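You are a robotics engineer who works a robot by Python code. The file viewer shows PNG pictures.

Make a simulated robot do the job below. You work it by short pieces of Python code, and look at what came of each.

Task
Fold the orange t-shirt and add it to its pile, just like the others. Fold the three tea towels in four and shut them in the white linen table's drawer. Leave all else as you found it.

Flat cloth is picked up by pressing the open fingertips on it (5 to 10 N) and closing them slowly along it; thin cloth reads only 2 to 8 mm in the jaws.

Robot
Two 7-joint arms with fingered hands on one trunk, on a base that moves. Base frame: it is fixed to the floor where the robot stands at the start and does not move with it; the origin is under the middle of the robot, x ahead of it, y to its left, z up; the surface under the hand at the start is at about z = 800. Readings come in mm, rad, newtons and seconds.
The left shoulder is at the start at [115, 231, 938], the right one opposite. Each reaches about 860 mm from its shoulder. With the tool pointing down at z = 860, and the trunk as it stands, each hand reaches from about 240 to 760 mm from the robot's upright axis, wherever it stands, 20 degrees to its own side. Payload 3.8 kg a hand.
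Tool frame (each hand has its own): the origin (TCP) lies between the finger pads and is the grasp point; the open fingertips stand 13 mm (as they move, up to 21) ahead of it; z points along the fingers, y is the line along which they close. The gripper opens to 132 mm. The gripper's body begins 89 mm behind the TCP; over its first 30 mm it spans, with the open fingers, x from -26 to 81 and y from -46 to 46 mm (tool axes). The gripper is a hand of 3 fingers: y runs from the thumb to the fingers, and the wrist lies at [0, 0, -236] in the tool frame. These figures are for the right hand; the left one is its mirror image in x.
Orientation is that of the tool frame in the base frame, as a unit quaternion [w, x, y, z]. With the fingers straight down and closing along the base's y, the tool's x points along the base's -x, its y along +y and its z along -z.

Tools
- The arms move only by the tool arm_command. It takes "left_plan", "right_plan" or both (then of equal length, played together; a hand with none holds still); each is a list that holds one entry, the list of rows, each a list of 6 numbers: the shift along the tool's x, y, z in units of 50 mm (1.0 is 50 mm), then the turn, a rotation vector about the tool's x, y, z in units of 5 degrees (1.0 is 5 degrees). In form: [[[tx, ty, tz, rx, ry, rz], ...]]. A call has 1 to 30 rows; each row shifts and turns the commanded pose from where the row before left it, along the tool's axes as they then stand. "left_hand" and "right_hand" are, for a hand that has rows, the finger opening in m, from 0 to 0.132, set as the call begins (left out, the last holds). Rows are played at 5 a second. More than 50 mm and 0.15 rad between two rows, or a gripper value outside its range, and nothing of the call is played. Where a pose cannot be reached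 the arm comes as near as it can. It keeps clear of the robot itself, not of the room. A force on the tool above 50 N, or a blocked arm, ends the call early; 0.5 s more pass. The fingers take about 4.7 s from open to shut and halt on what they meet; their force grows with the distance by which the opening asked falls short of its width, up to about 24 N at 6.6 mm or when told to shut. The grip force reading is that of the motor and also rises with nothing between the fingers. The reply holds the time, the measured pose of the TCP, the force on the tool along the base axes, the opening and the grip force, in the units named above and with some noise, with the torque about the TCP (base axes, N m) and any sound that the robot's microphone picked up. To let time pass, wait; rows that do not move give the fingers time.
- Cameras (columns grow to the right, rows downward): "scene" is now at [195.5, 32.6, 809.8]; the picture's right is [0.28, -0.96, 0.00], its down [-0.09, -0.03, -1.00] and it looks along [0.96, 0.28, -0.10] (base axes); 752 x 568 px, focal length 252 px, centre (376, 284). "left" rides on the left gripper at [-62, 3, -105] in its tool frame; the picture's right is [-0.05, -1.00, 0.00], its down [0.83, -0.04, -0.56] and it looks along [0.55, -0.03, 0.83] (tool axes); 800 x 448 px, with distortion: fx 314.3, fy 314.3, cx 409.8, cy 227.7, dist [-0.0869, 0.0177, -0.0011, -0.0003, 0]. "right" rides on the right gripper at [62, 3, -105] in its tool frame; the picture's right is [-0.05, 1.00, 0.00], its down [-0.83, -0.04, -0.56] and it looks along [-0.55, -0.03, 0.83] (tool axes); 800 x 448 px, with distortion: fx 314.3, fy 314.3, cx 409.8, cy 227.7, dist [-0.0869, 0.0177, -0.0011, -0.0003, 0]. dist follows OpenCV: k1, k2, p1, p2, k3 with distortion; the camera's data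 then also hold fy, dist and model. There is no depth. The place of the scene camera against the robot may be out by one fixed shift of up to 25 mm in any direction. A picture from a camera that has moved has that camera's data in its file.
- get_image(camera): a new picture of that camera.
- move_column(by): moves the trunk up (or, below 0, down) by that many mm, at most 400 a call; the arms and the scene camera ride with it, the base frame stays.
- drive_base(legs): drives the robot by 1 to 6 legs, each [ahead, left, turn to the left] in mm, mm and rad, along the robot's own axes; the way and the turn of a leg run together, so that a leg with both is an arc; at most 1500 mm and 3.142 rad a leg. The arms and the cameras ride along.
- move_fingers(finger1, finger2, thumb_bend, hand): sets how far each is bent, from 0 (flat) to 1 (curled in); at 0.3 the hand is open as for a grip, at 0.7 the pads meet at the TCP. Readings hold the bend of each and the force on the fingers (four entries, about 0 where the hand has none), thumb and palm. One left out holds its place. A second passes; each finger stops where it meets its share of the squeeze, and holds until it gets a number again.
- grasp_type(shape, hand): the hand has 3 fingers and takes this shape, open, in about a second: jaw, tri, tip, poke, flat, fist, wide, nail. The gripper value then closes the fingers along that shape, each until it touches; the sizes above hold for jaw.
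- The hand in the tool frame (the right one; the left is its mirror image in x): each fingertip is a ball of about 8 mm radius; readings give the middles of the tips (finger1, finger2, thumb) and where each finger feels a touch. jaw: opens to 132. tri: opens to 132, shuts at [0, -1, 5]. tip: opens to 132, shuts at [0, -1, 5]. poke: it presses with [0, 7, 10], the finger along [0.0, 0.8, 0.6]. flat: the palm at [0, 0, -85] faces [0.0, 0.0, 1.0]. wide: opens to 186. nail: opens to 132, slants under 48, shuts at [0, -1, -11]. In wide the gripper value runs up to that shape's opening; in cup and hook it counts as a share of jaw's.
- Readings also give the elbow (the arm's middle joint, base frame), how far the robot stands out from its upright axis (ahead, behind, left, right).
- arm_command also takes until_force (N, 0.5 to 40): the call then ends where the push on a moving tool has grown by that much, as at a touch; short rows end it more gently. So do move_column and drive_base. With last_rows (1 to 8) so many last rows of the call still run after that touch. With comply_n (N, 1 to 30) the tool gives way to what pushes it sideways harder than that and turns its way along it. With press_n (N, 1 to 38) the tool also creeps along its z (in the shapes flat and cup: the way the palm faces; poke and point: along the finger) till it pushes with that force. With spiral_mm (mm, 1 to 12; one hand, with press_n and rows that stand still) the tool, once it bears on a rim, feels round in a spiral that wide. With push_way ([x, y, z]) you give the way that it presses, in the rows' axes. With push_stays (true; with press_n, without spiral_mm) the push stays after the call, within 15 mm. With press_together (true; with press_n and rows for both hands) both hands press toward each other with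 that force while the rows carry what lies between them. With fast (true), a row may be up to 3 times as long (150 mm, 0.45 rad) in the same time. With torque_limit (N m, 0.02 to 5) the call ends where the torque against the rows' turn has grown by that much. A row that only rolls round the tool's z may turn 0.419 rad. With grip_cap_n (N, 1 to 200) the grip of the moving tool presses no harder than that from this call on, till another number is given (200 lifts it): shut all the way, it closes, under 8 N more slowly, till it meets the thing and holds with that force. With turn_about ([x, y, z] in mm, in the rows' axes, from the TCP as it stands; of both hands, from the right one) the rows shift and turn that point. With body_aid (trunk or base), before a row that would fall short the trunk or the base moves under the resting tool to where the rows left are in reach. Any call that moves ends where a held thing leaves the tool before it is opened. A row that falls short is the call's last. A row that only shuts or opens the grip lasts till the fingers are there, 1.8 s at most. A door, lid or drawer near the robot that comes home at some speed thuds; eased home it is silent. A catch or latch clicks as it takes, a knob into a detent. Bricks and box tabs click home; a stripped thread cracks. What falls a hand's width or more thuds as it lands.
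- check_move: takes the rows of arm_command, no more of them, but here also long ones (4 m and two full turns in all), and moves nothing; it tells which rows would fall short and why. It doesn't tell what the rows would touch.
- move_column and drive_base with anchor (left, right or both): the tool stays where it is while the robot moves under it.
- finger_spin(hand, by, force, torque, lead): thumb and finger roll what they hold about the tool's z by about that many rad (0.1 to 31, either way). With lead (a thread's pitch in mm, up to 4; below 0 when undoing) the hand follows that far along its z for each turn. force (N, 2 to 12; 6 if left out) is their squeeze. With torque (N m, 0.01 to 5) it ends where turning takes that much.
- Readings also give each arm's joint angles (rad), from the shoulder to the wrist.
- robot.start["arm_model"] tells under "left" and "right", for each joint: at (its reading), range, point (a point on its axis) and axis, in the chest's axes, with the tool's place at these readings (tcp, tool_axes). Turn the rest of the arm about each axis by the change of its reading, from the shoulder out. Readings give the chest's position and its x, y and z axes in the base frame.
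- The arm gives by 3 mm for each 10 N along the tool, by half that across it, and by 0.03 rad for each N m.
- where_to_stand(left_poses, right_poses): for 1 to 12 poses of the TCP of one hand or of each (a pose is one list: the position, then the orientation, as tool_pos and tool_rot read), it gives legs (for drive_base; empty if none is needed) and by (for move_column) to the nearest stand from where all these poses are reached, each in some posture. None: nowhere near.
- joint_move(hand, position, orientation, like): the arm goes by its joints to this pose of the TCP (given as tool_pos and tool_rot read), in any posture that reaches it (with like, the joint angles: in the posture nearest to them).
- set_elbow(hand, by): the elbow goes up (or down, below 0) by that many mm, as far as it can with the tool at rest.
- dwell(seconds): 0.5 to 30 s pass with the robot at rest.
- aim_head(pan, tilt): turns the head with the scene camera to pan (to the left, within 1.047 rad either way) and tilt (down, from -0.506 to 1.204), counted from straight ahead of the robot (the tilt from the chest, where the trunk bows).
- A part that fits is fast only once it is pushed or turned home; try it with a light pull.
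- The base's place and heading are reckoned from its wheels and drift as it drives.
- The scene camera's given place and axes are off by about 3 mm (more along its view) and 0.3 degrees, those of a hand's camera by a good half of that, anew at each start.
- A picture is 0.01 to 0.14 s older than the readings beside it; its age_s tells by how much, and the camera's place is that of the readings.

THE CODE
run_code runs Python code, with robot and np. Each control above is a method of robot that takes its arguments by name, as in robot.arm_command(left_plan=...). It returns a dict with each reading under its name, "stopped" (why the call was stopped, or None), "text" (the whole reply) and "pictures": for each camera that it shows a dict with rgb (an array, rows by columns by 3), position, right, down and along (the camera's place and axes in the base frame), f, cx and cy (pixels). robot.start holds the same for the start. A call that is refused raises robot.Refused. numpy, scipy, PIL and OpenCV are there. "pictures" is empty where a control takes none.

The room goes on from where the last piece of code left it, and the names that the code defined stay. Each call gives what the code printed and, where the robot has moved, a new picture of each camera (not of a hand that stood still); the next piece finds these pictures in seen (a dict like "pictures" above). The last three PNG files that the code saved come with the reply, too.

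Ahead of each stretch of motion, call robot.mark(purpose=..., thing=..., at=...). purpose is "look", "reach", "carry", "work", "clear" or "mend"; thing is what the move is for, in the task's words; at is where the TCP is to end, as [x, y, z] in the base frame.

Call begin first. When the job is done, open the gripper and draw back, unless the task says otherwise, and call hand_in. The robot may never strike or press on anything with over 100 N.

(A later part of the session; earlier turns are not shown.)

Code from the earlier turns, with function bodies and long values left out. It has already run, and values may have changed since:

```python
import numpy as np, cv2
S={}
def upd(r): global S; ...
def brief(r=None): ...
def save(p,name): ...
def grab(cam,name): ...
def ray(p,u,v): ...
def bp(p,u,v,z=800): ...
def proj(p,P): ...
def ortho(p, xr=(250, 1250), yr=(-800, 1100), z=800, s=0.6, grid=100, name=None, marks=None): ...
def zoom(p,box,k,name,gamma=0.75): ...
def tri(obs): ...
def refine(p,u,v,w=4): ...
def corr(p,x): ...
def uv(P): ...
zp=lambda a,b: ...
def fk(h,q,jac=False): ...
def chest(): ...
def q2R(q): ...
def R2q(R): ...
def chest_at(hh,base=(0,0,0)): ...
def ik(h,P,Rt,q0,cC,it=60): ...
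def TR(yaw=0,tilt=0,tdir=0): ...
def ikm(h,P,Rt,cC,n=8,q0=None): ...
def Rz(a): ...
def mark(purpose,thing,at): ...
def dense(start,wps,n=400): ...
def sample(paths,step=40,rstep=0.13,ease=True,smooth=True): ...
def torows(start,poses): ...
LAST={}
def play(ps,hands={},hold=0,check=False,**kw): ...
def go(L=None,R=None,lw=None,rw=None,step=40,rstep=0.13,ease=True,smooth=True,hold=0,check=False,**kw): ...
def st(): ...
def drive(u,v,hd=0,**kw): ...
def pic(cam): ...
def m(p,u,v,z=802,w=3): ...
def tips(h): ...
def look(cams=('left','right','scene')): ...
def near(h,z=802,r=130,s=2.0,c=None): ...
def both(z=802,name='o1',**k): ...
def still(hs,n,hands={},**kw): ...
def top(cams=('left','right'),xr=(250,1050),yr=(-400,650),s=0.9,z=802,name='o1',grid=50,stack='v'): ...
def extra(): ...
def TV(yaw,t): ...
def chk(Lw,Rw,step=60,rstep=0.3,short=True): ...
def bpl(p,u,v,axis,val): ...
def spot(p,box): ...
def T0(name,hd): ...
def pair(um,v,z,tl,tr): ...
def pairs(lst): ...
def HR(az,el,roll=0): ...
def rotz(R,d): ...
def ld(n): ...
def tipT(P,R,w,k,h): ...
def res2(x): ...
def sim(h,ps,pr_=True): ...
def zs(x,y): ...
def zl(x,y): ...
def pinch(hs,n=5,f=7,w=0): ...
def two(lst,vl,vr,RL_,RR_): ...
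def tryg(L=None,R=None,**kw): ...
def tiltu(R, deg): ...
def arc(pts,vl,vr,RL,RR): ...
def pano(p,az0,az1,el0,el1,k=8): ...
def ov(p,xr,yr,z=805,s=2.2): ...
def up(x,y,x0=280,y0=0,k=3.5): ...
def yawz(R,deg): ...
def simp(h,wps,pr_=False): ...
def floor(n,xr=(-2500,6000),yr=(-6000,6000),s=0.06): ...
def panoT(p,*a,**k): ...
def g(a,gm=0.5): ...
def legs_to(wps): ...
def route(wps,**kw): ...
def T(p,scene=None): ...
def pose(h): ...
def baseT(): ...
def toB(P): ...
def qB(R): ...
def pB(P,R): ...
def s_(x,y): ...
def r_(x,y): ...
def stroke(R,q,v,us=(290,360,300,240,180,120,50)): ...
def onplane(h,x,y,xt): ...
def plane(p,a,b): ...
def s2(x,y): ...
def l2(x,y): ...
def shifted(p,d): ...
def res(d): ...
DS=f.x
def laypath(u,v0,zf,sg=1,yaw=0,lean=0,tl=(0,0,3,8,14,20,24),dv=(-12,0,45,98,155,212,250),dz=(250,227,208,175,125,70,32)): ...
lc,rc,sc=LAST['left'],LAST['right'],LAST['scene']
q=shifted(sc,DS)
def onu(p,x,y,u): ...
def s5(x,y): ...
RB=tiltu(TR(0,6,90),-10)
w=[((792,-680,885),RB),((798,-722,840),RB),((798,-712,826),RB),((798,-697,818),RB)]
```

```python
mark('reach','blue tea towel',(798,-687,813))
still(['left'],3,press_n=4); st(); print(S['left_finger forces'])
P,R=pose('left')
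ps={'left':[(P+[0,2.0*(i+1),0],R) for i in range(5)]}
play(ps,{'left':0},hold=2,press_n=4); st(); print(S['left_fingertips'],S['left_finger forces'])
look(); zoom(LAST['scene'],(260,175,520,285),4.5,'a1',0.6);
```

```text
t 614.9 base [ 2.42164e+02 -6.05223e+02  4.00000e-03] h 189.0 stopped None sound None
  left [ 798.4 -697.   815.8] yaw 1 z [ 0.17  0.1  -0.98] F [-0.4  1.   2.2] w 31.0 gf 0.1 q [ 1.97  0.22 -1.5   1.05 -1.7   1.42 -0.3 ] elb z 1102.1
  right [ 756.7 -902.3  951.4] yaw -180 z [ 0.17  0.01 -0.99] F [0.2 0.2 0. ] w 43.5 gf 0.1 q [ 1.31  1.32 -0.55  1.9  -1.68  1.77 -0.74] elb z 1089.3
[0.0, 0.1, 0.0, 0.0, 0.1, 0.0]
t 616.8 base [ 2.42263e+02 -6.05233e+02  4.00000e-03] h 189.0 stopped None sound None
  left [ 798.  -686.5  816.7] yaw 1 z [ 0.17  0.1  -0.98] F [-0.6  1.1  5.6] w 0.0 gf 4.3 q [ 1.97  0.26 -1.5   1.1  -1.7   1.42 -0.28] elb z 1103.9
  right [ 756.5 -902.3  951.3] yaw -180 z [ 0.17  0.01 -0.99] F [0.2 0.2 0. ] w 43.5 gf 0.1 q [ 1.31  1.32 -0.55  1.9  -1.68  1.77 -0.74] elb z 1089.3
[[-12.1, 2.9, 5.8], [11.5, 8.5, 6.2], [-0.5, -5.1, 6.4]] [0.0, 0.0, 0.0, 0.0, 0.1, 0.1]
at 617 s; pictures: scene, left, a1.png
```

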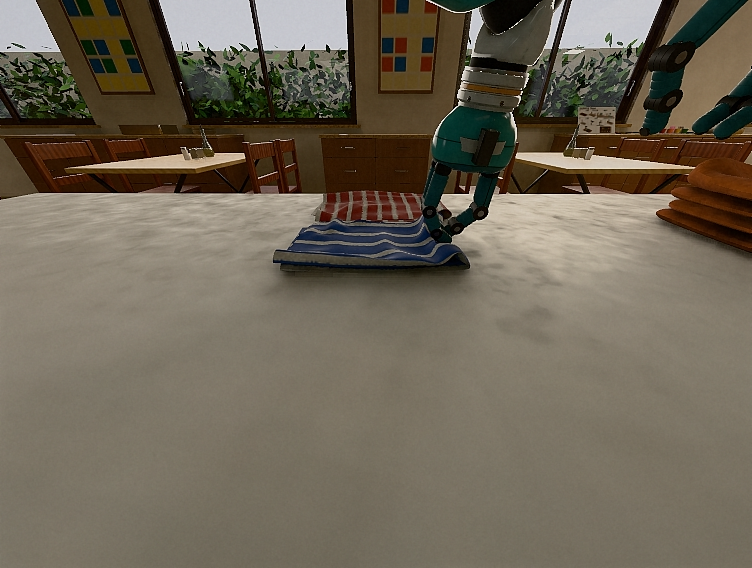

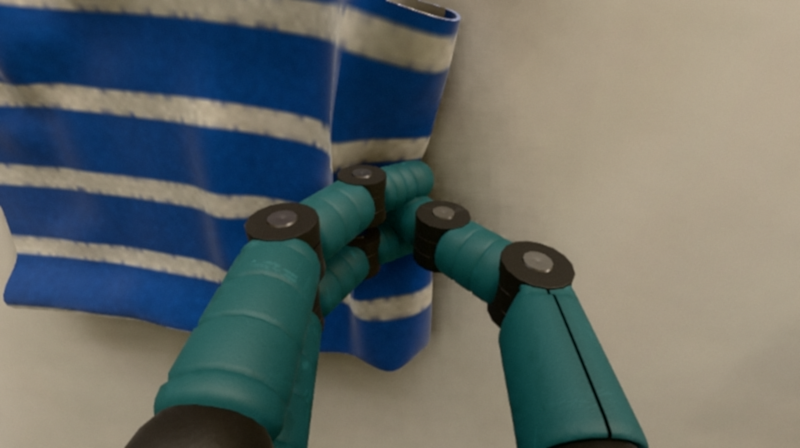

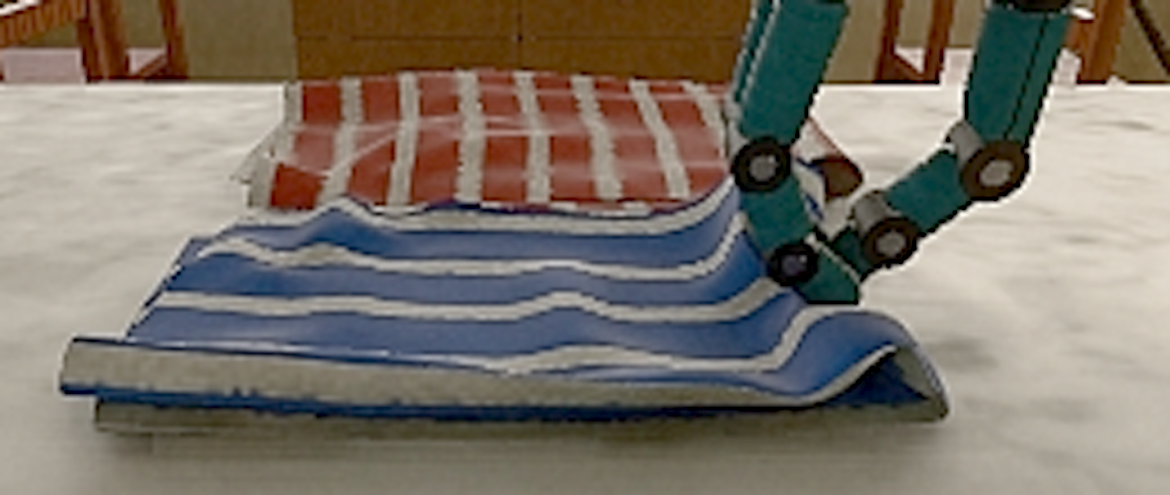

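```python
r=robot.get_image(camera='left'); print(r['text'][:700])
look(); zoom(LAST['left'],(280,80,560,380),3.5,'a1',0.6); zoom(LAST['scene'],(400,190,500,280),9,'a2',0.55);
```

```text
taken
at 618 s; pictures: a1.png, a2.png
```

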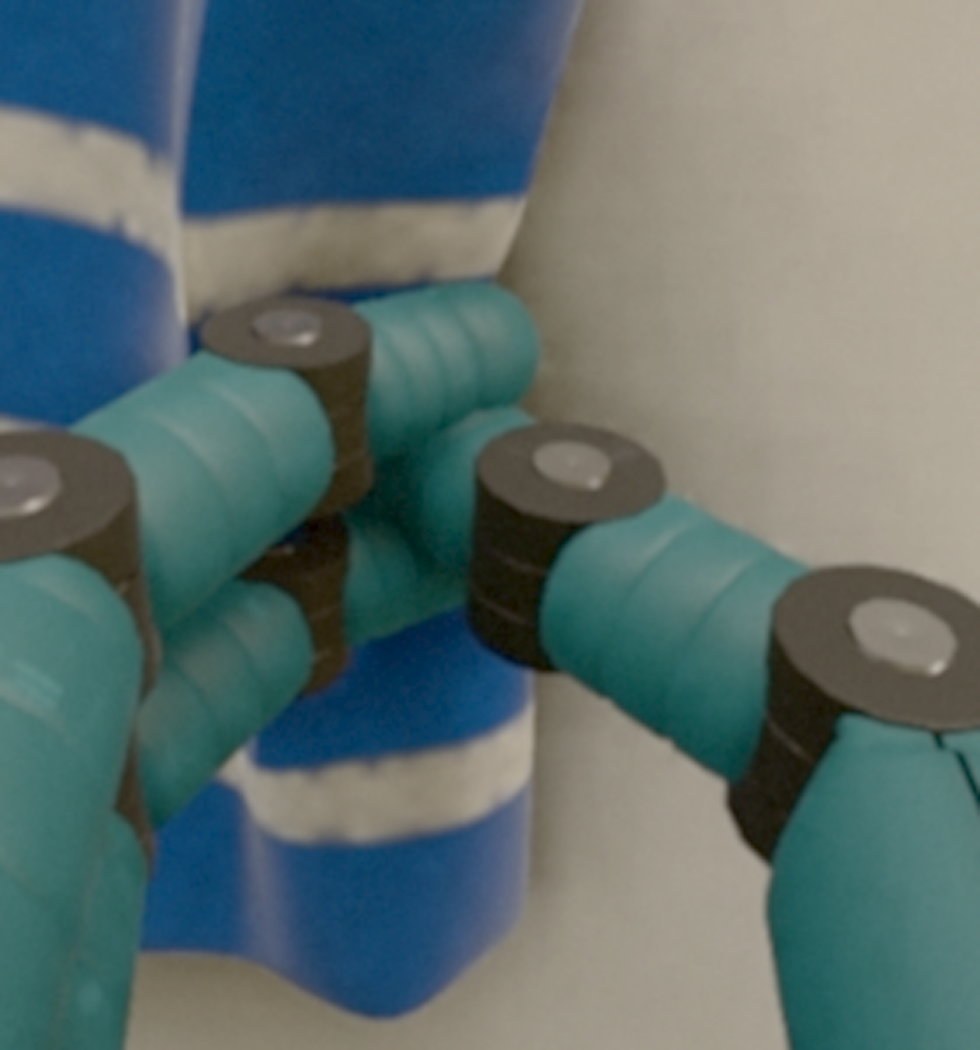

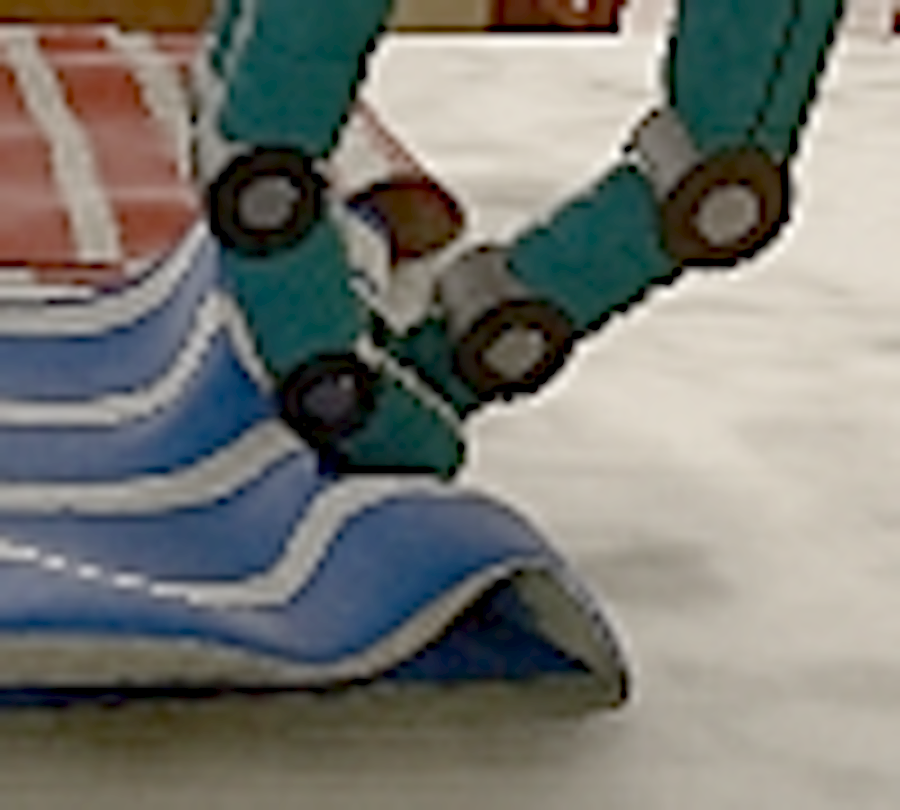

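```python
mark('mend','blue tea towel',(798,-675,815))
go(L=[((798,-686,830),RB),((798,-680,850),RB)],lw=42,step=8,hold=2); st()
look(); zoom(LAST['scene'],(260,175,520,285),4.5,'a1',0.6);
top(('left',),xr=(690,900),yr=(-760,-440),s=3,z=810,name='o1')
```

```text
t 619.3 base [ 2.42164e+02 -6.05223e+02  4.00000e-03] h 189.0 stopped None sound None
  left [ 798.  -679.5  848. ] yaw 1 z [ 0.17  0.1  -0.98] F [-0.4  1.   0.5] w 41.2 gf 0.1 q [ 2.01  0.31 -1.48  1.16 -1.67  1.46 -0.28] elb z 1122.0
  right [ 756.7 -902.3  951.2] yaw -180 z [ 0.17  0.01 -0.99] F [ 0.2  0.4 -0.2] w 43.5 gf 0.1 q [ 1.31  1.32 -0.55  1.9  -1.68  1.77 -0.74] elb z 1089.3
at 619 s; pictures: scene, left, a1.png, o1.png
```

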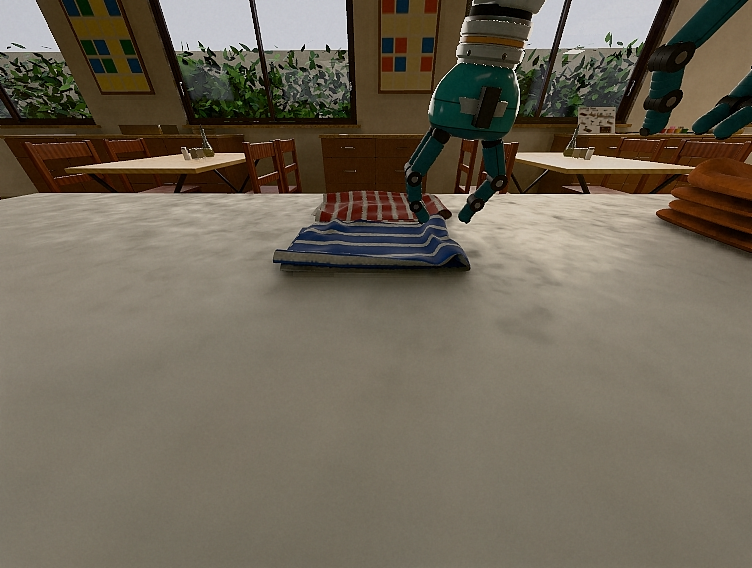

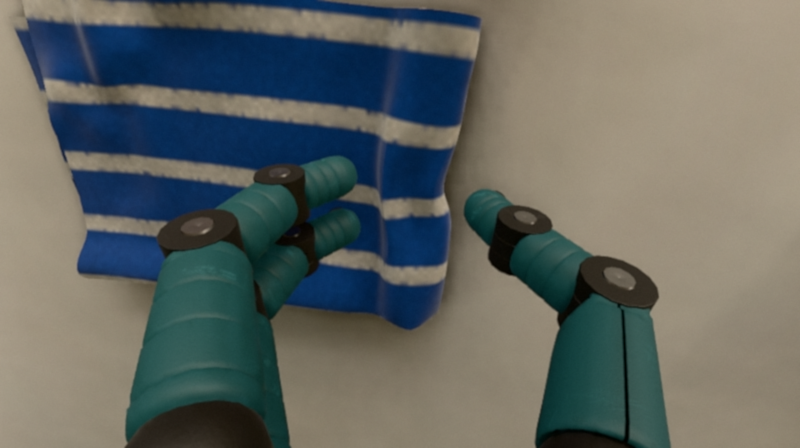

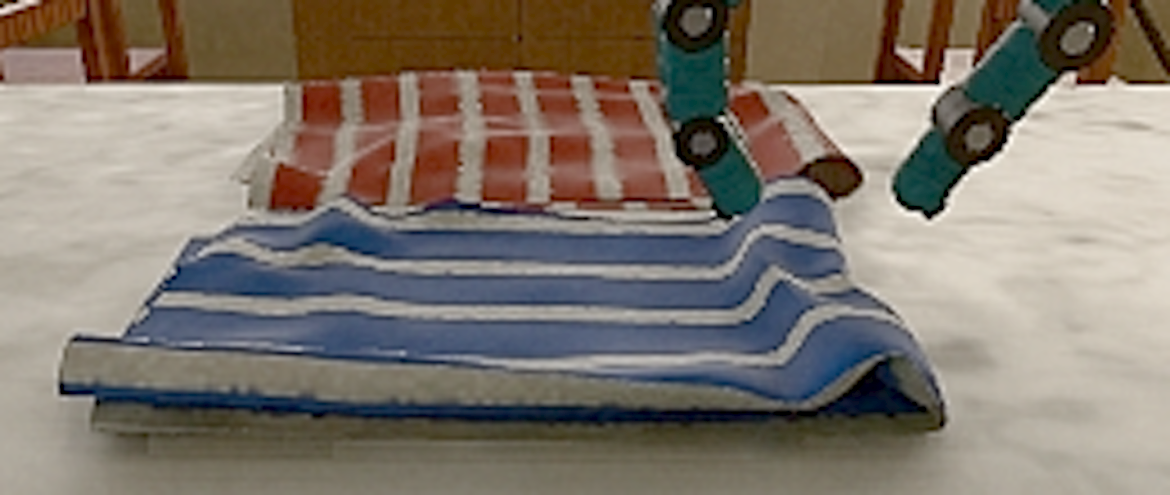

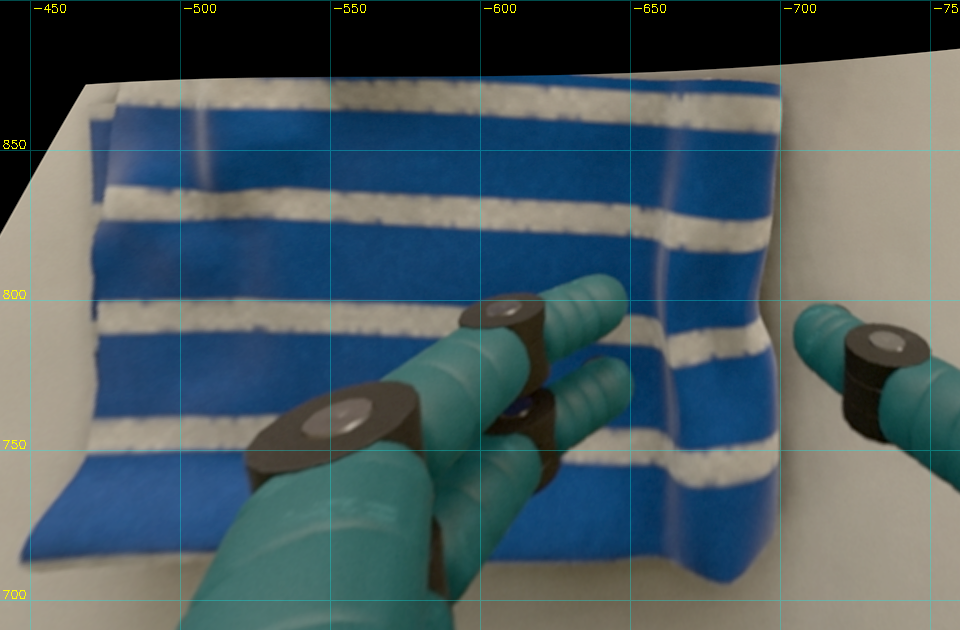

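```python
RB=tiltu(TR(0,3,90),-10)
go(L=[((796,-677,822),RB)],step=14)
for i in range(3):
    still(['left'],3,press_n=7)
    if S['left_ft_force'][2]>4.5: break
st(); print(tips('left').round(1),S['left_finger forces'],S.get('left_touch'))
P,R=pose('left')
ps={'left':[(P+[0,2.0*(i+1),0],R) for i in range(7)]}
play(ps,{'left':0},hold=4,press_n=7); st(); print(S['left_fingertips'],S['left_finger forces'])
look(); zoom(LAST['scene'],(260,175,520,285),4.5,'a1',0.6);
```

```text
t 622.0 base [ 2.42164e+02 -6.05223e+02  4.00000e-03] h 189.0 stopped None sound None
  left [ 797.3 -677.3  814.5] yaw 0 z [ 0.17  0.06 -0.98] F [-0.5  1.2  6.5] w 42.3 gf 0.0 q [ 1.95  0.33 -1.49  1.19 -1.71  1.38 -0.27] elb z 1102.9
  right [ 756.4 -902.3  951.4] yaw -180 z [ 0.17  0.01 -0.99] F [ 0.1  0.4 -0.2] w 43.5 gf 0.0 q [ 1.31  1.32 -0.55  1.9  -1.68  1.77 -0.74] elb z 1089.3
[[ 810.3 -649.   813.4]
 [ 785.7 -648.2  809.5]
 [ 798.1 -706.6  809.4]] [0.0, 0.0, 0.1, 0.1, 0.9, 0.0] [None, None, [4.5, -32.7, 14.4]]
t 624.5 base [ 2.42164e+02 -6.05223e+02  4.00000e-03] h 189.0 stopped None sound None
  left [ 797.3 -663.3  815.4] yaw 0 z [ 0.18  0.06 -0.98] F [-0.9  0.8  5.9] w 0.0 gf 24.0 q [ 1.94  0.38 -1.49  1.24 -1.72  1.38 -0.26] elb z 1105.1
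  right [ 756.4 -902.3  951.5] yaw -180 z [ 0.17  0.01 -0.99] F [ 0.1  0.4 -0.1] w 43.5 gf 0.1 q [ 1.31  1.32 -0.55  1.9  -1.68  1.77 -0.74] elb z 1089.3
[[-12.1, 6.7, 6.8], [12.3, 10.1, 4.1], [0.4, -7.9, 5.5]] [0.0, 0.0, 0.0, 0.0, 0.0, 0.1]
at 625 s; pictures: scene, left, a1.png
```

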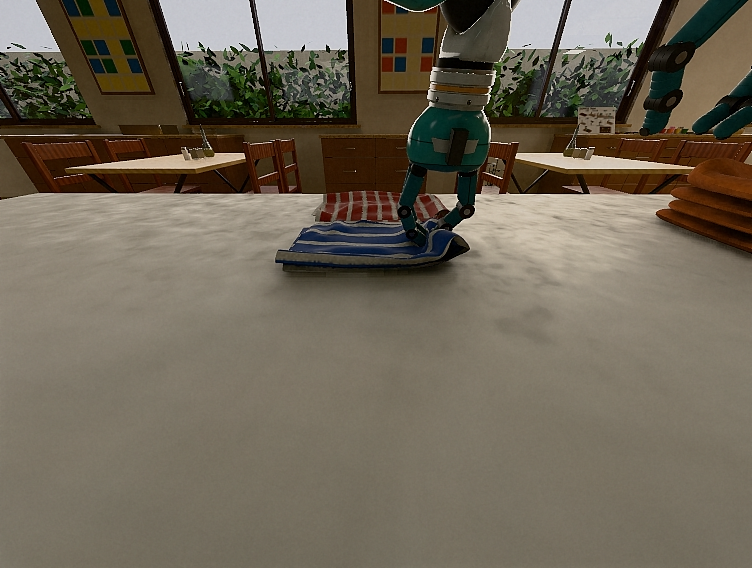

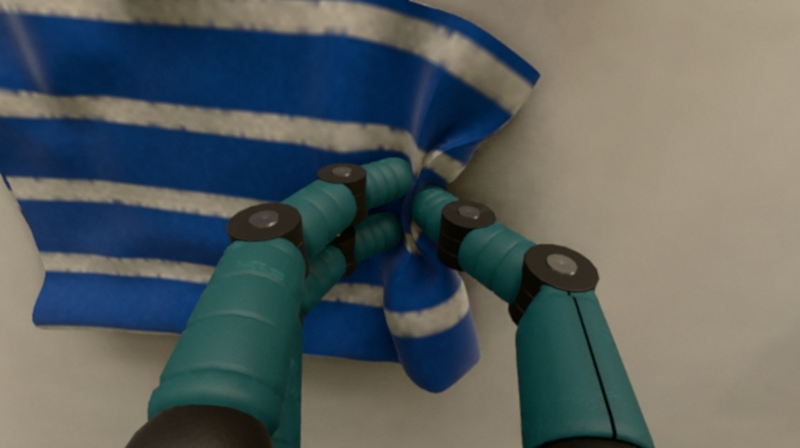

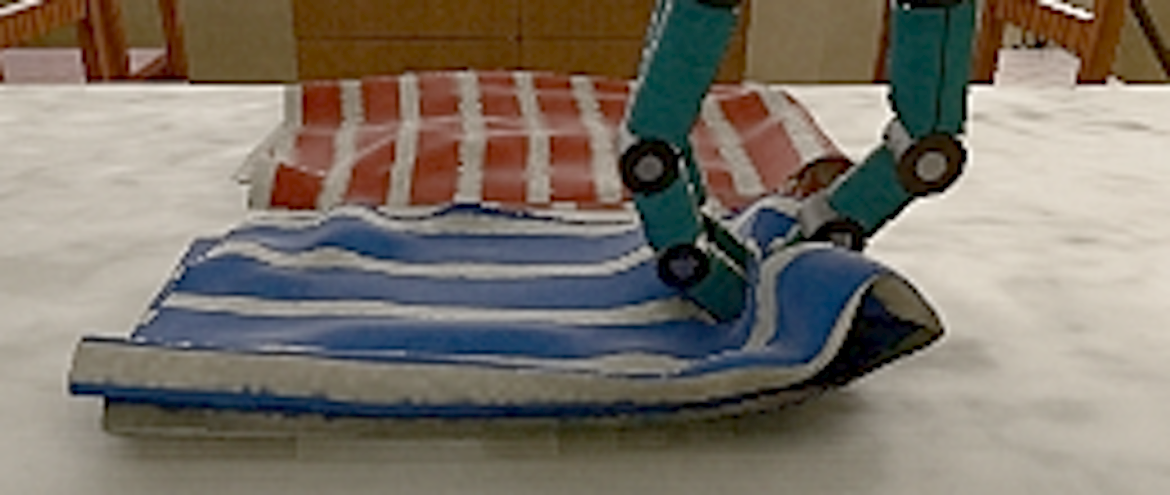

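```python
RC=tiltu(TR(0),-10)
mark('carry','blue tea towel',(730,-400,1060))
r=tryg(L=[((796,-660,870),RB),((792,-628,945),RC),((785,-565,1005),RC),((765,-485,1045),RC),((730,-400,1060),RC)],step=[18,25,28,30,30]); st(); print(S['left_fingertips'])
look(); zoom(LAST['scene'],(60,0,520,300),2.6,'a1',0.6);
```

```text
17 rows; every row is in reach
left fingertips at the last pose, as now bent (base frame): [[709.0, -1.0, 1054.0], [733.0, -3.0, 1051.0], [719.0, 15.0, 1053.0]]
t 628.4 base [ 2.42164e+02 -6.05223e+02  4.00000e-03] h 189.0 stopped None sound None
  left [ 729.8 -399.8 1057. ] yaw 1 z [ 0.17 -0.   -0.99] F [-0.4  0.7  0.3] w 0.0 gf 23.9 q [ 2.08  1.31 -1.18  1.91 -1.34  1.69 -0.47] elb z 1219.9
  right [ 756.8 -902.4  951.2] yaw -180 z [ 0.17  0.01 -0.99] F [ 0.5  0.5 -0.2] w 43.5 gf 0.0 q [ 1.31  1.32 -0.55  1.9  -1.68  1.77 -0.74] elb z 1090.0
[[-12.1, 6.7, 6.8], [11.8, 9.7, 4.0], [0.4, -7.9, 5.5]]
at 629 s; pictures: scene, left, a1.png
```

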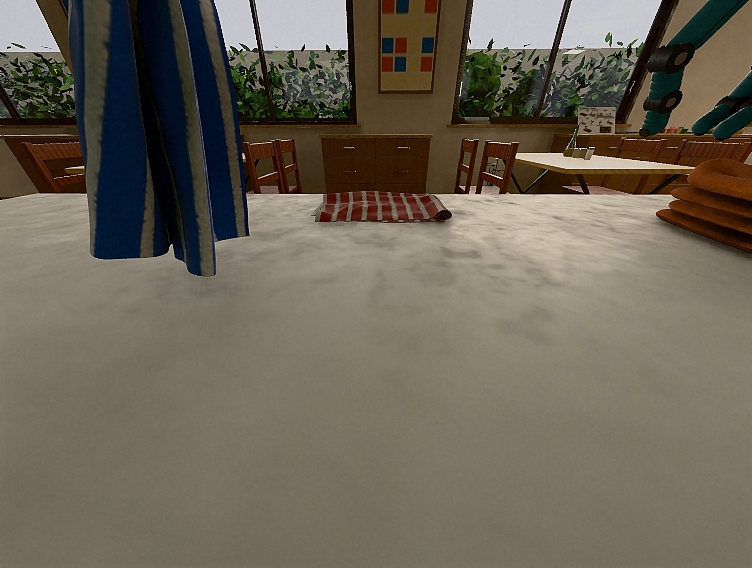

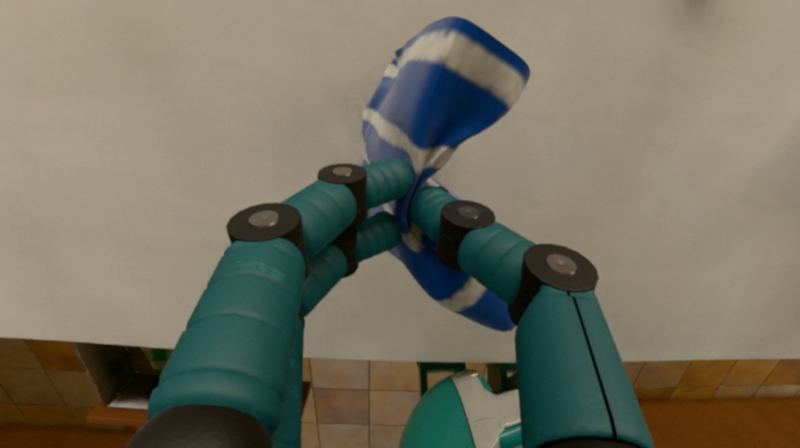

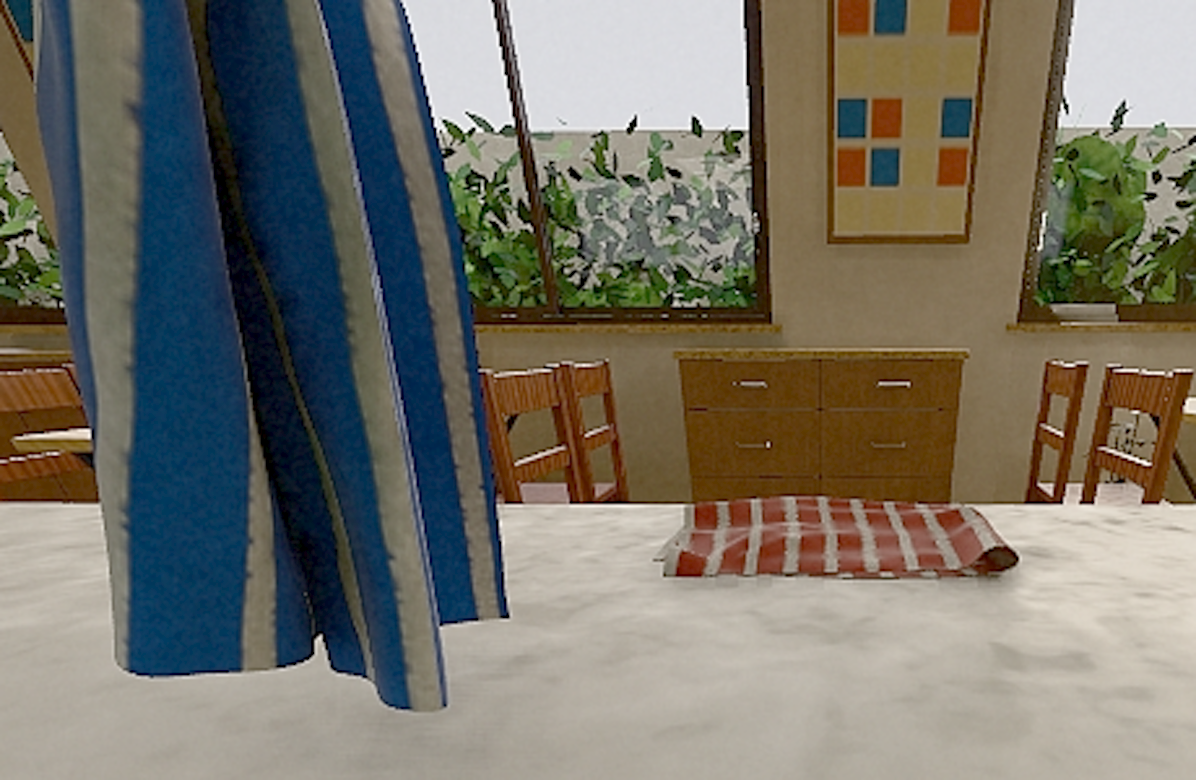

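```python
for L_ in (26,28,30,32):
    RR=tiltu(TR(180),-L_); print(L_); simp('right',[((975,-712,885),RR),((990,-700,814),RR)])
RR=tiltu(TR(180),-30)
r=go(R=[((975,-712,885),RR),((990,-700,814),RR)],check=True)
mark('reach','red tea towel',(990,-700,814))
r=tryg(R=[((975,-712,885),RR)],rw=46); st()
look(); top(('right',),xr=(860,1130),yr=(-790,-430),s=2.8,z=808,name='o1')
```

```text
26
  maxerr 0.0 qmin [ 1.37  0.48 -0.93  0.86 -2.26  1.24 -0.87] qmax [ 1.67  1.25 -0.59  1.85 -1.73  1.78 -0.73] end [ 1.63  0.48 -0.93  0.86 -2.26  1.24 -0.87]
28
  maxerr 0.0 qmin [ 1.37  0.5  -0.93  0.92 -2.3   1.23 -0.83] qmax [ 1.66  1.25 -0.58  1.85 -1.73  1.78 -0.73] end [ 1.61  0.5  -0.93  0.92 -2.3   1.23 -0.83]
30
  maxerr 0.0 qmin [ 1.37  0.51 -0.94  0.97 -2.33  1.22 -0.79] qmax [ 1.64  1.25 -0.58  1.85 -1.73  1.78 -0.72] end [ 1.59  0.51 -0.94  0.97 -2.33  1.22 -0.79]
32
  maxerr 0.0 qmin [ 1.37  0.53 -0.94  1.02 -2.37  1.2  -0.76] qmax [ 1.63  1.25 -0.58  1.85 -1.73  1.78 -0.72] end [ 1.57  0.53 -0.94  1.02 -2.37  1.2  -0.76]
12 rows; every row is in reach
right fingertips at the last pose, as now bent (base frame): [[419.0, 311.0, 815.0], [440.0, 313.0, 804.0], [436.0, 251.0, 810.0]]
9 rows; every row is in reach
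right fingertips at the last pose, as now bent (base frame): [[433.0, 325.0, 886.0], [454.0, 327.0, 874.0], [450.0, 264.0, 881.0]]
t 633.6 base [ 2.42164e+02 -6.05223e+02  4.00000e-03] h 189.0 stopped None sound None
  left [ 729.5 -399.8 1057.3] yaw 0 z [ 0.17 -0.   -0.99] F [-0.4  0.7  0.3] w 0.0 gf 23.9 q [ 2.08  1.31 -1.17  1.91 -1.34  1.69 -0.48] elb z 1219.9
  right [ 975.  -712.3  885.2] yaw -180 z [ 0.5  -0.   -0.87] F [ 0.6  0.8 -0.2] w 44.7 gf 0.0 q [ 1.64  0.63 -0.9   1.16 -2.27  1.38 -0.77] elb z 1049.0
at 634 s; pictures: scene, right, o1.png
```

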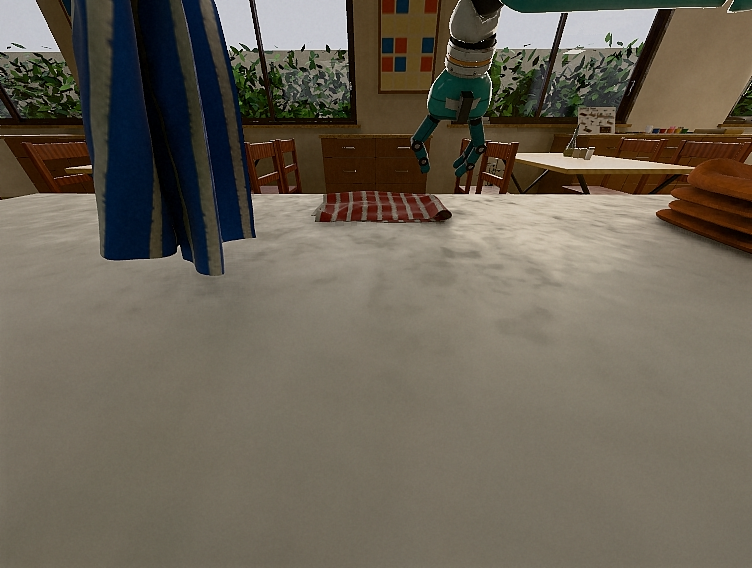

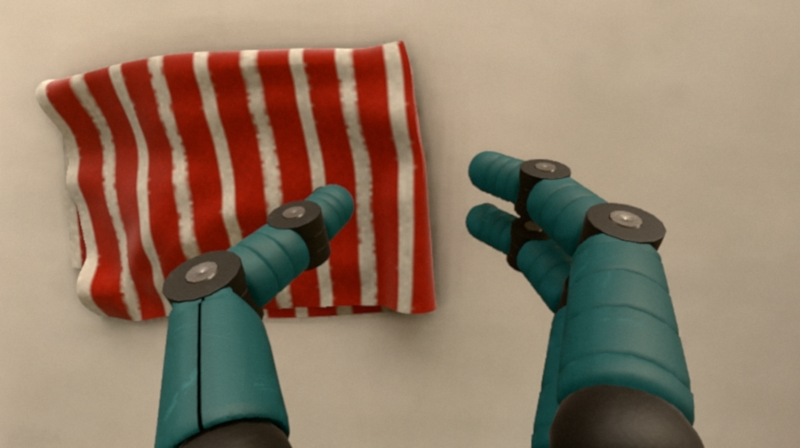

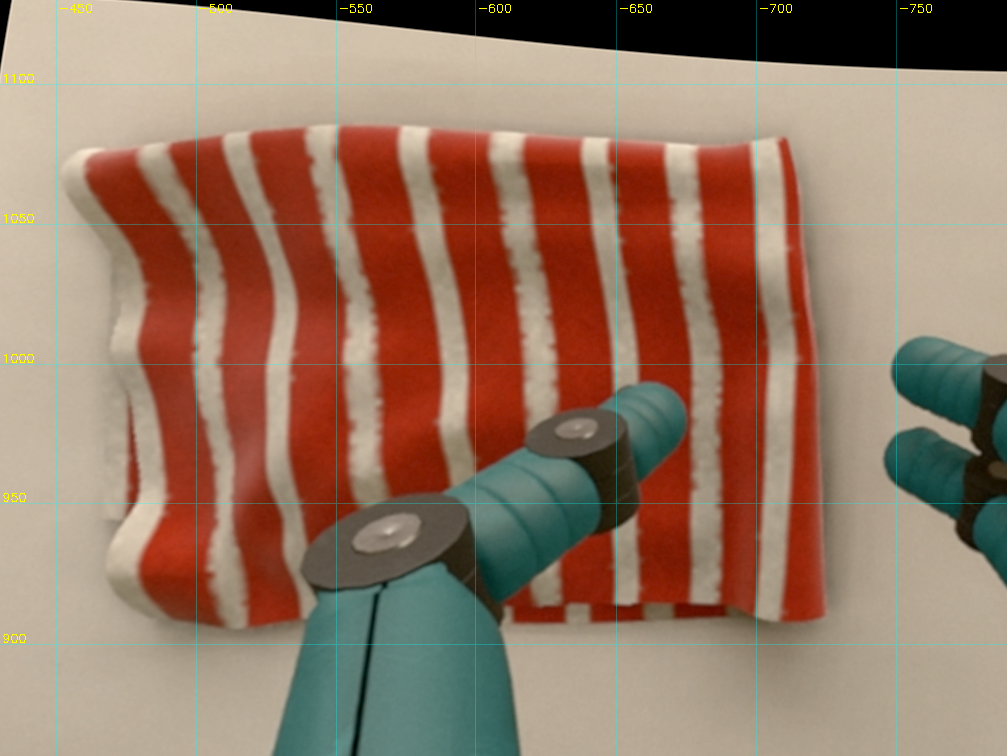

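```python
for L_ in (16,19,22,25):
    RR=tiltu(TR(180),-L_); print(L_); simp('right',[((991,-706,812),RR),((991,-722,812),RR),((990,-715,880),RR)])
    r=go(R=[((991,-706,812),RR),((991,-722,812),RR),((990,-715,880),RR)],check=True)
zoom(LAST['scene'],(300,175,470,235),7,'a1',0.6);
```

```text
16
  maxerr 0.1 qmin [ 1.65  0.35 -0.91  0.4  -2.24  1.28 -1.17] qmax [ 1.84  0.55 -0.87  0.99 -2.1   1.41 -0.84] end [ 1.84  0.41 -0.87  0.51 -2.1   1.41 -1.12]
5 rows; every row is in reach
right fingertips at the last pose, as now bent (base frame): [[418.0, 327.0, 877.0], [441.0, 329.0, 870.0], [436.0, 265.0, 876.0]]
19
  maxerr 0.0 qmin [ 1.64  0.43 -0.91  0.62 -2.26  1.27 -1.06] qmax [ 1.78  0.56 -0.88  1.01 -2.13  1.41 -0.83] end [ 1.78  0.47 -0.88  0.69 -2.13  1.41 -1.03]
5 rows; every row is in reach
right fingertips at the last pose, as now bent (base frame): [[418.0, 327.0, 878.0], [440.0, 329.0, 870.0], [435.0, 265.0, 876.0]]
22
  maxerr 0.2 qmin [ 1.63  0.47 -0.92  0.75 -2.27  1.26 -0.98] qmax [ 1.74  0.57 -0.88  1.03 -2.17  1.39 -0.81] end [ 1.74  0.51 -0.88  0.81 -2.17  1.39 -0.96]
5 rows; every row is in reach
right fingertips at the last pose, as now bent (base frame): [[418.0, 327.0, 878.0], [440.0, 329.0, 869.0], [435.0, 265.0, 876.0]]
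25
  maxerr 0.3 qmin [ 1.61  0.49 -0.92  0.86 -2.28  1.25 -0.91] qmax [ 1.7   0.57 -0.89  1.05 -2.2   1.37 -0.8 ] end [ 1.7   0.55 -0.89  0.92 -2.2   1.37 -0.9 ]
5 rows; every row is in reach
right fingertips at the last pose, as now bent (base frame): [[418.0, 327.0, 879.0], [439.0, 329.0, 869.0], [435.0, 265.0, 876.0]]
at 634 s; pictures: scene, a1.png
```

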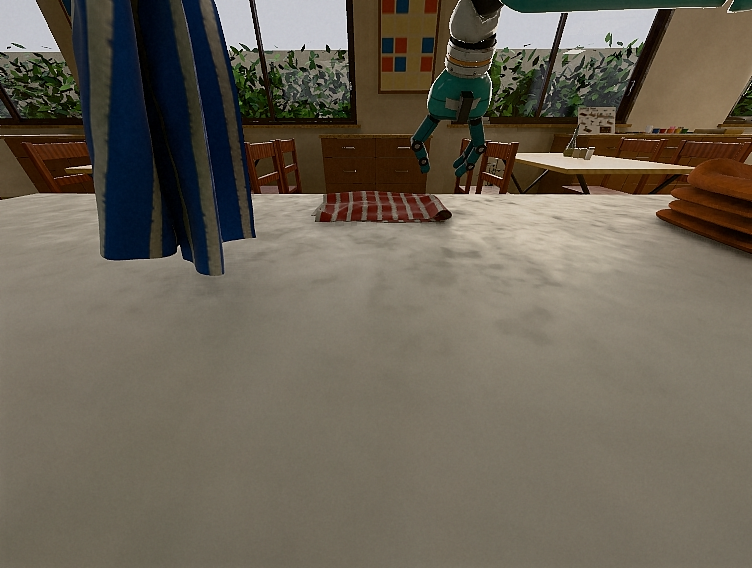

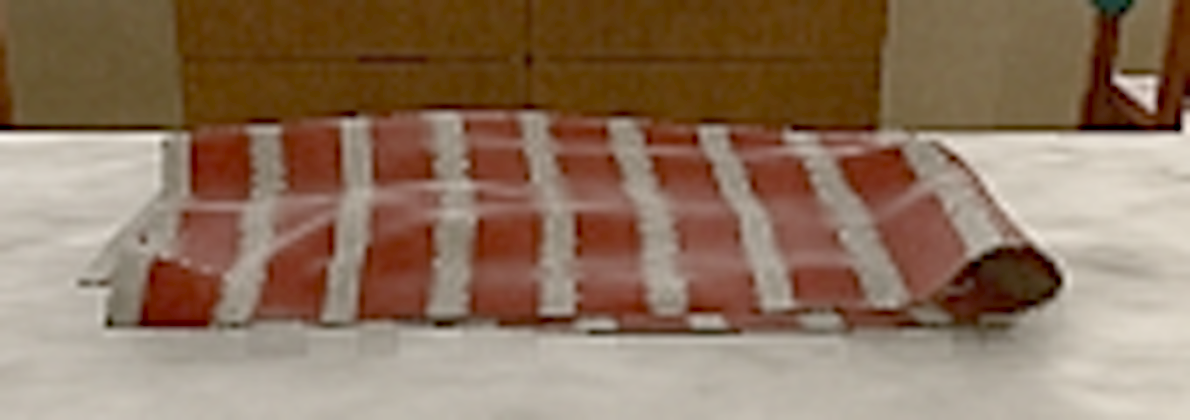

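```python
RR=tiltu(TR(180,1.5,-90),-19)
mark('reach','red tea towel',(992,-707,816))
go(R=[((988,-708,850),RR),((992,-707,824),RR)],step=[22,12]); st()
pw=[float(a) for a in RR.T@np.array([0,0,-1.])]
for i in range(3):
    still(['right'],3,press_n=7,push_way=pw)
    if S['right_ft_force'][2]>4.5: break
st(); print(tips('right').round(1),S['right_finger forces'],S.get('right_touch'))
P,R=pose('right')
ps={'right':[(P+[0,-2.0*(i+1),0],R) for i in range(7)]}
play(ps,{'right':0},hold=4,press_n=7,push_way=pw); st(); print(S['right_fingertips'],S['right_finger forces'])
look(); zoom(LAST['scene'],(300,165,490,235),6,'a1',0.6);
```

```text
t 635.4 base [ 2.42164e+02 -6.05223e+02  4.00000e-03] h 189.0 stopped None sound None
  left [ 729.7 -399.6 1057.2] yaw 0 z [ 0.17 -0.   -0.99] F [-0.5  1.   0.2] w 0.0 gf 24.0 q [ 2.08  1.31 -1.17  1.91 -1.34  1.69 -0.48] elb z 1219.9
  right [ 991.8 -706.6  823.5] yaw 179 z [ 0.32 -0.02 -0.95] F [ 0.1  0.1 -0.2] w 44.7 gf 0.0 q [ 1.74  0.38 -0.92  0.55 -2.16  1.29 -1.04] elb z 1058.0
t 637.3 base [ 2.42164e+02 -6.05223e+02  4.00000e-03] h 189.0 stopped None sound None
  left [ 729.8 -399.5 1057.1] yaw 0 z [ 0.17 -0.   -0.99] F [-0.6  0.8  0.3] w 0.0 gf 23.7 q [ 2.08  1.31 -1.18  1.9  -1.35  1.69 -0.48] elb z 1220.0
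  right [ 992.3 -706.9  815.3] yaw 179 z [ 0.33 -0.03 -0.94] F [0.8 0.1 6.4] w 45.8 gf 0.0 q [ 1.74  0.36 -0.92  0.52 -2.17  1.27 -1.06] elb z 1056.1
[[1005.4 -737.5  814.9]
 [ 982.6 -737.9  806.9]
 [ 993.4 -674.8  810.2]] [0.0, 5.0, 0.1, 0.0, 0.0, 0.0] [None, [-16.2, 31.0, 14.4], None]
t 640.0 base [ 2.42263e+02 -6.05233e+02  4.00000e-03] h 189.0 stopped None sound None
  left [ 729.7 -399.6 1057.5] yaw 0 z [ 0.17 -0.   -0.99] F [-0.6  0.7  0.2] w 0.0 gf 24.1 q [ 2.08  1.31 -1.18  1.9  -1.34  1.69 -0.48] elb z 1220.0
  right [ 992.6 -721.2  816.8] yaw 180 z [ 0.33 -0.03 -0.94] F [ 0.6 -1.9  8.1] w 0.0 gf 0.1 q [ 1.72  0.41 -0.92  0.59 -2.16  1.28 -1.05] elb z 1052.9
[[12.0, 5.2, 5.9], [-12.5, 11.7, 5.5], [0.2, -11.4, 4.8]] [0.0, 7.1, 0.1, 0.0, 0.1, 0.0]
at 641 s; pictures: scene, right, a1.png
```

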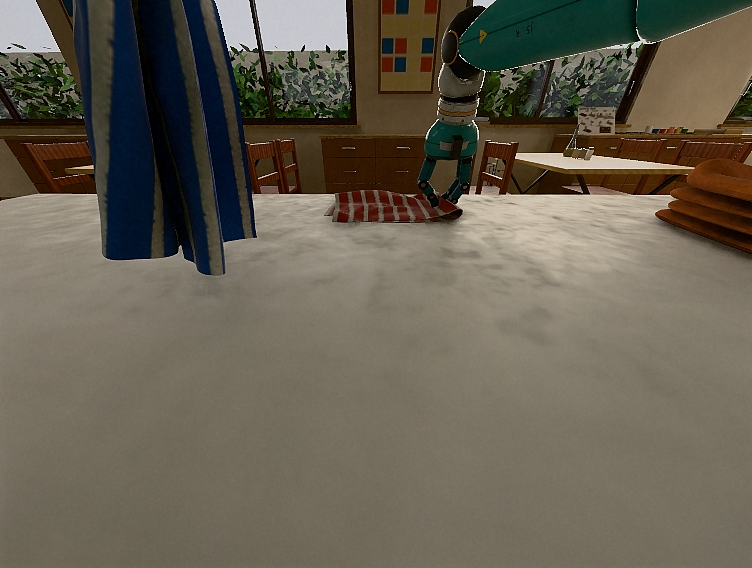

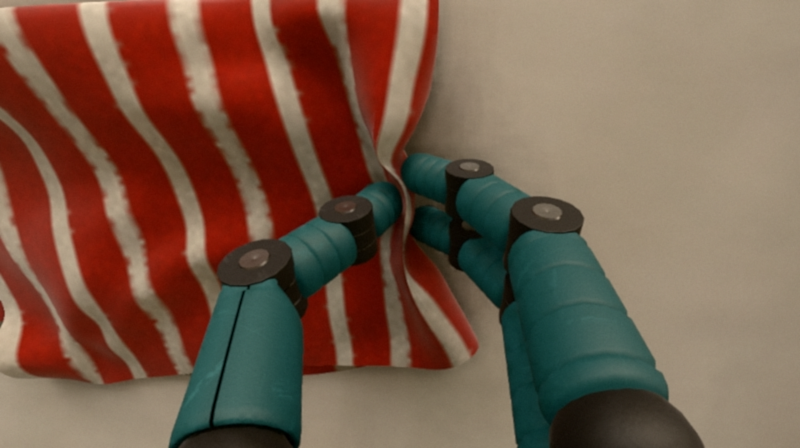

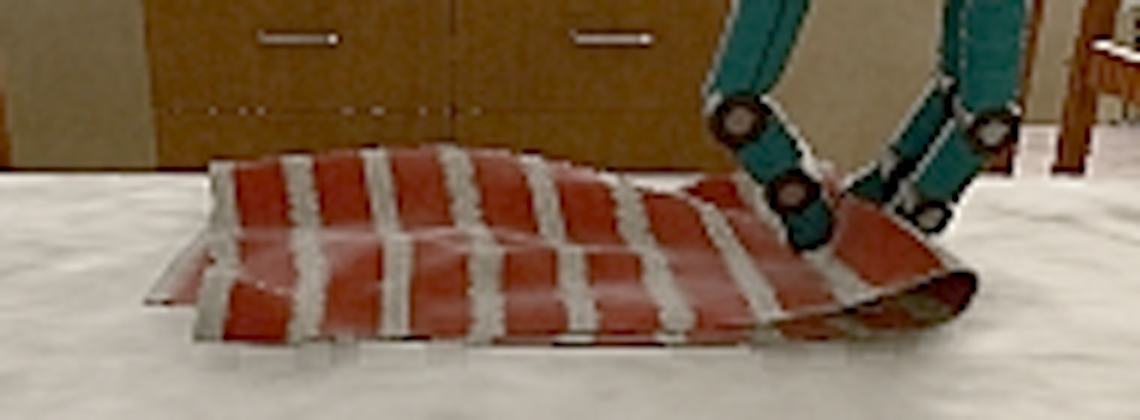

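```python
RD=tiltu(TR(180),-19)
mark('carry','red tea towel',(745,-790,1070))
w=[((991,-719,860),RR),((985,-698,945),RD),((965,-680,1020),RD),((880,-700,1065),RD),((745,-790,1070),RD)]
r=tryg(R=w,step=[14,25,28,32,32]); st(); print(S['right_fingertips'])
look(); 
```

```text
19 rows; every row is in reach
right fingertips at the last pose, as now bent (base frame): [[658.0, 397.0, 1063.0], [680.0, 400.0, 1055.0], [671.0, 383.0, 1060.0]]
t 645.2 base [ 2.42164e+02 -6.05223e+02  4.00000e-03] h 190.0 stopped None sound None
  left [ 730.4 -399.4 1057.1] yaw 0 z [ 0.17 -0.   -0.99] F [-0.4  0.9  0.1] w 0.0 gf 23.7 q [ 2.08  1.31 -1.17  1.9  -1.34  1.69 -0.48] elb z 1220.0
  right [ 743.8 -789.7 1064.9] yaw 180 z [ 0.33  0.   -0.94] F [ 0.5  0.8 -0.5] w 0.0 gf 10.4 q [ 1.92  1.26 -0.92  2.   -1.53  1.76 -0.38] elb z 1190.2
[[11.3, 4.2, 5.7], [-12.1, 4.6, 4.5], [0.3, -8.6, 3.8]]
at 646 s; pictures: scene, right
```

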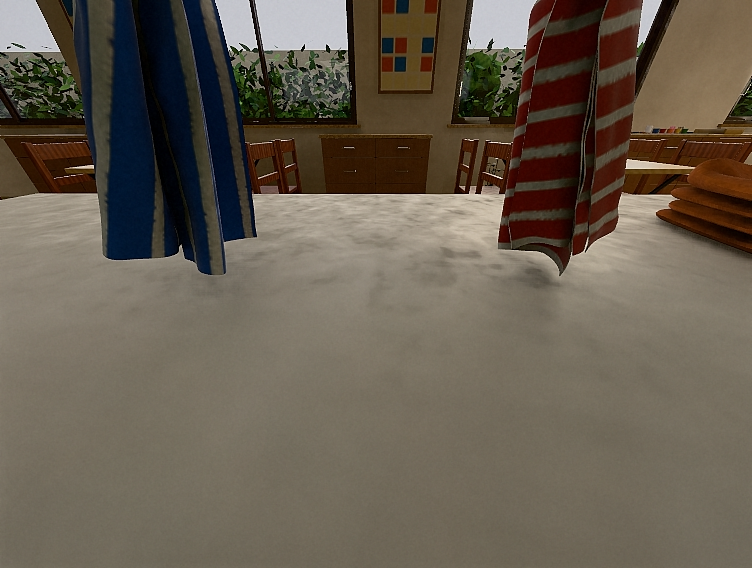

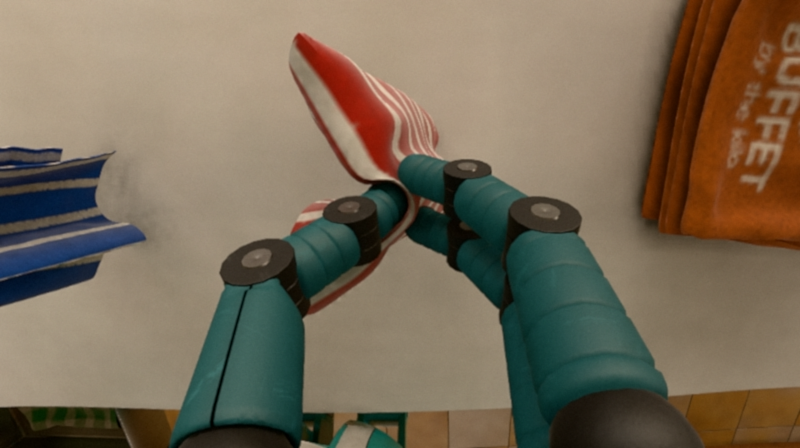

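```python
mark('carry','red and blue tea towels',(230,-155,1065))
route([(-205,-440,0),(-268,28,0)]); st(); print(S['left_fingertips'],S['right_fingertips'])
look()
```

```text
[[-446.81, 166.17, -0.0], [-63.0, 468.0, 0.0]]
base [-259.68   33.23   -0.  ] -0.1 None
t 653.3 base [-2.59678e+02  3.32270e+01 -2.00000e-03] h 190.0 stopped None sound None
  left [ 224.9  237.9 1057.1] yaw -0 z [ 0.17 -0.   -0.99] F [-0.5  0.9  0.1] w 0.0 gf 24.2 q [ 2.08  1.31 -1.18  1.9  -1.34  1.69 -0.48] elb z 1219.9
  right [ 237.4 -152.4 1065.2] yaw 180 z [ 0.33 -0.   -0.95] F [ 0.6  0.3 -0.7] w 0.0 gf 10.6 q [ 1.92  1.25 -0.92  1.99 -1.53  1.76 -0.38] elb z 1190.1
[[-12.1, 6.7, 6.8], [11.8, 9.7, 4.0], [0.4, -7.9, 5.5]] [[11.3, 4.2, 5.7], [-11.8, 4.9, 5.2], [0.9, -10.0, 3.8]]
at 654 s; pictures: scene, right, left
```

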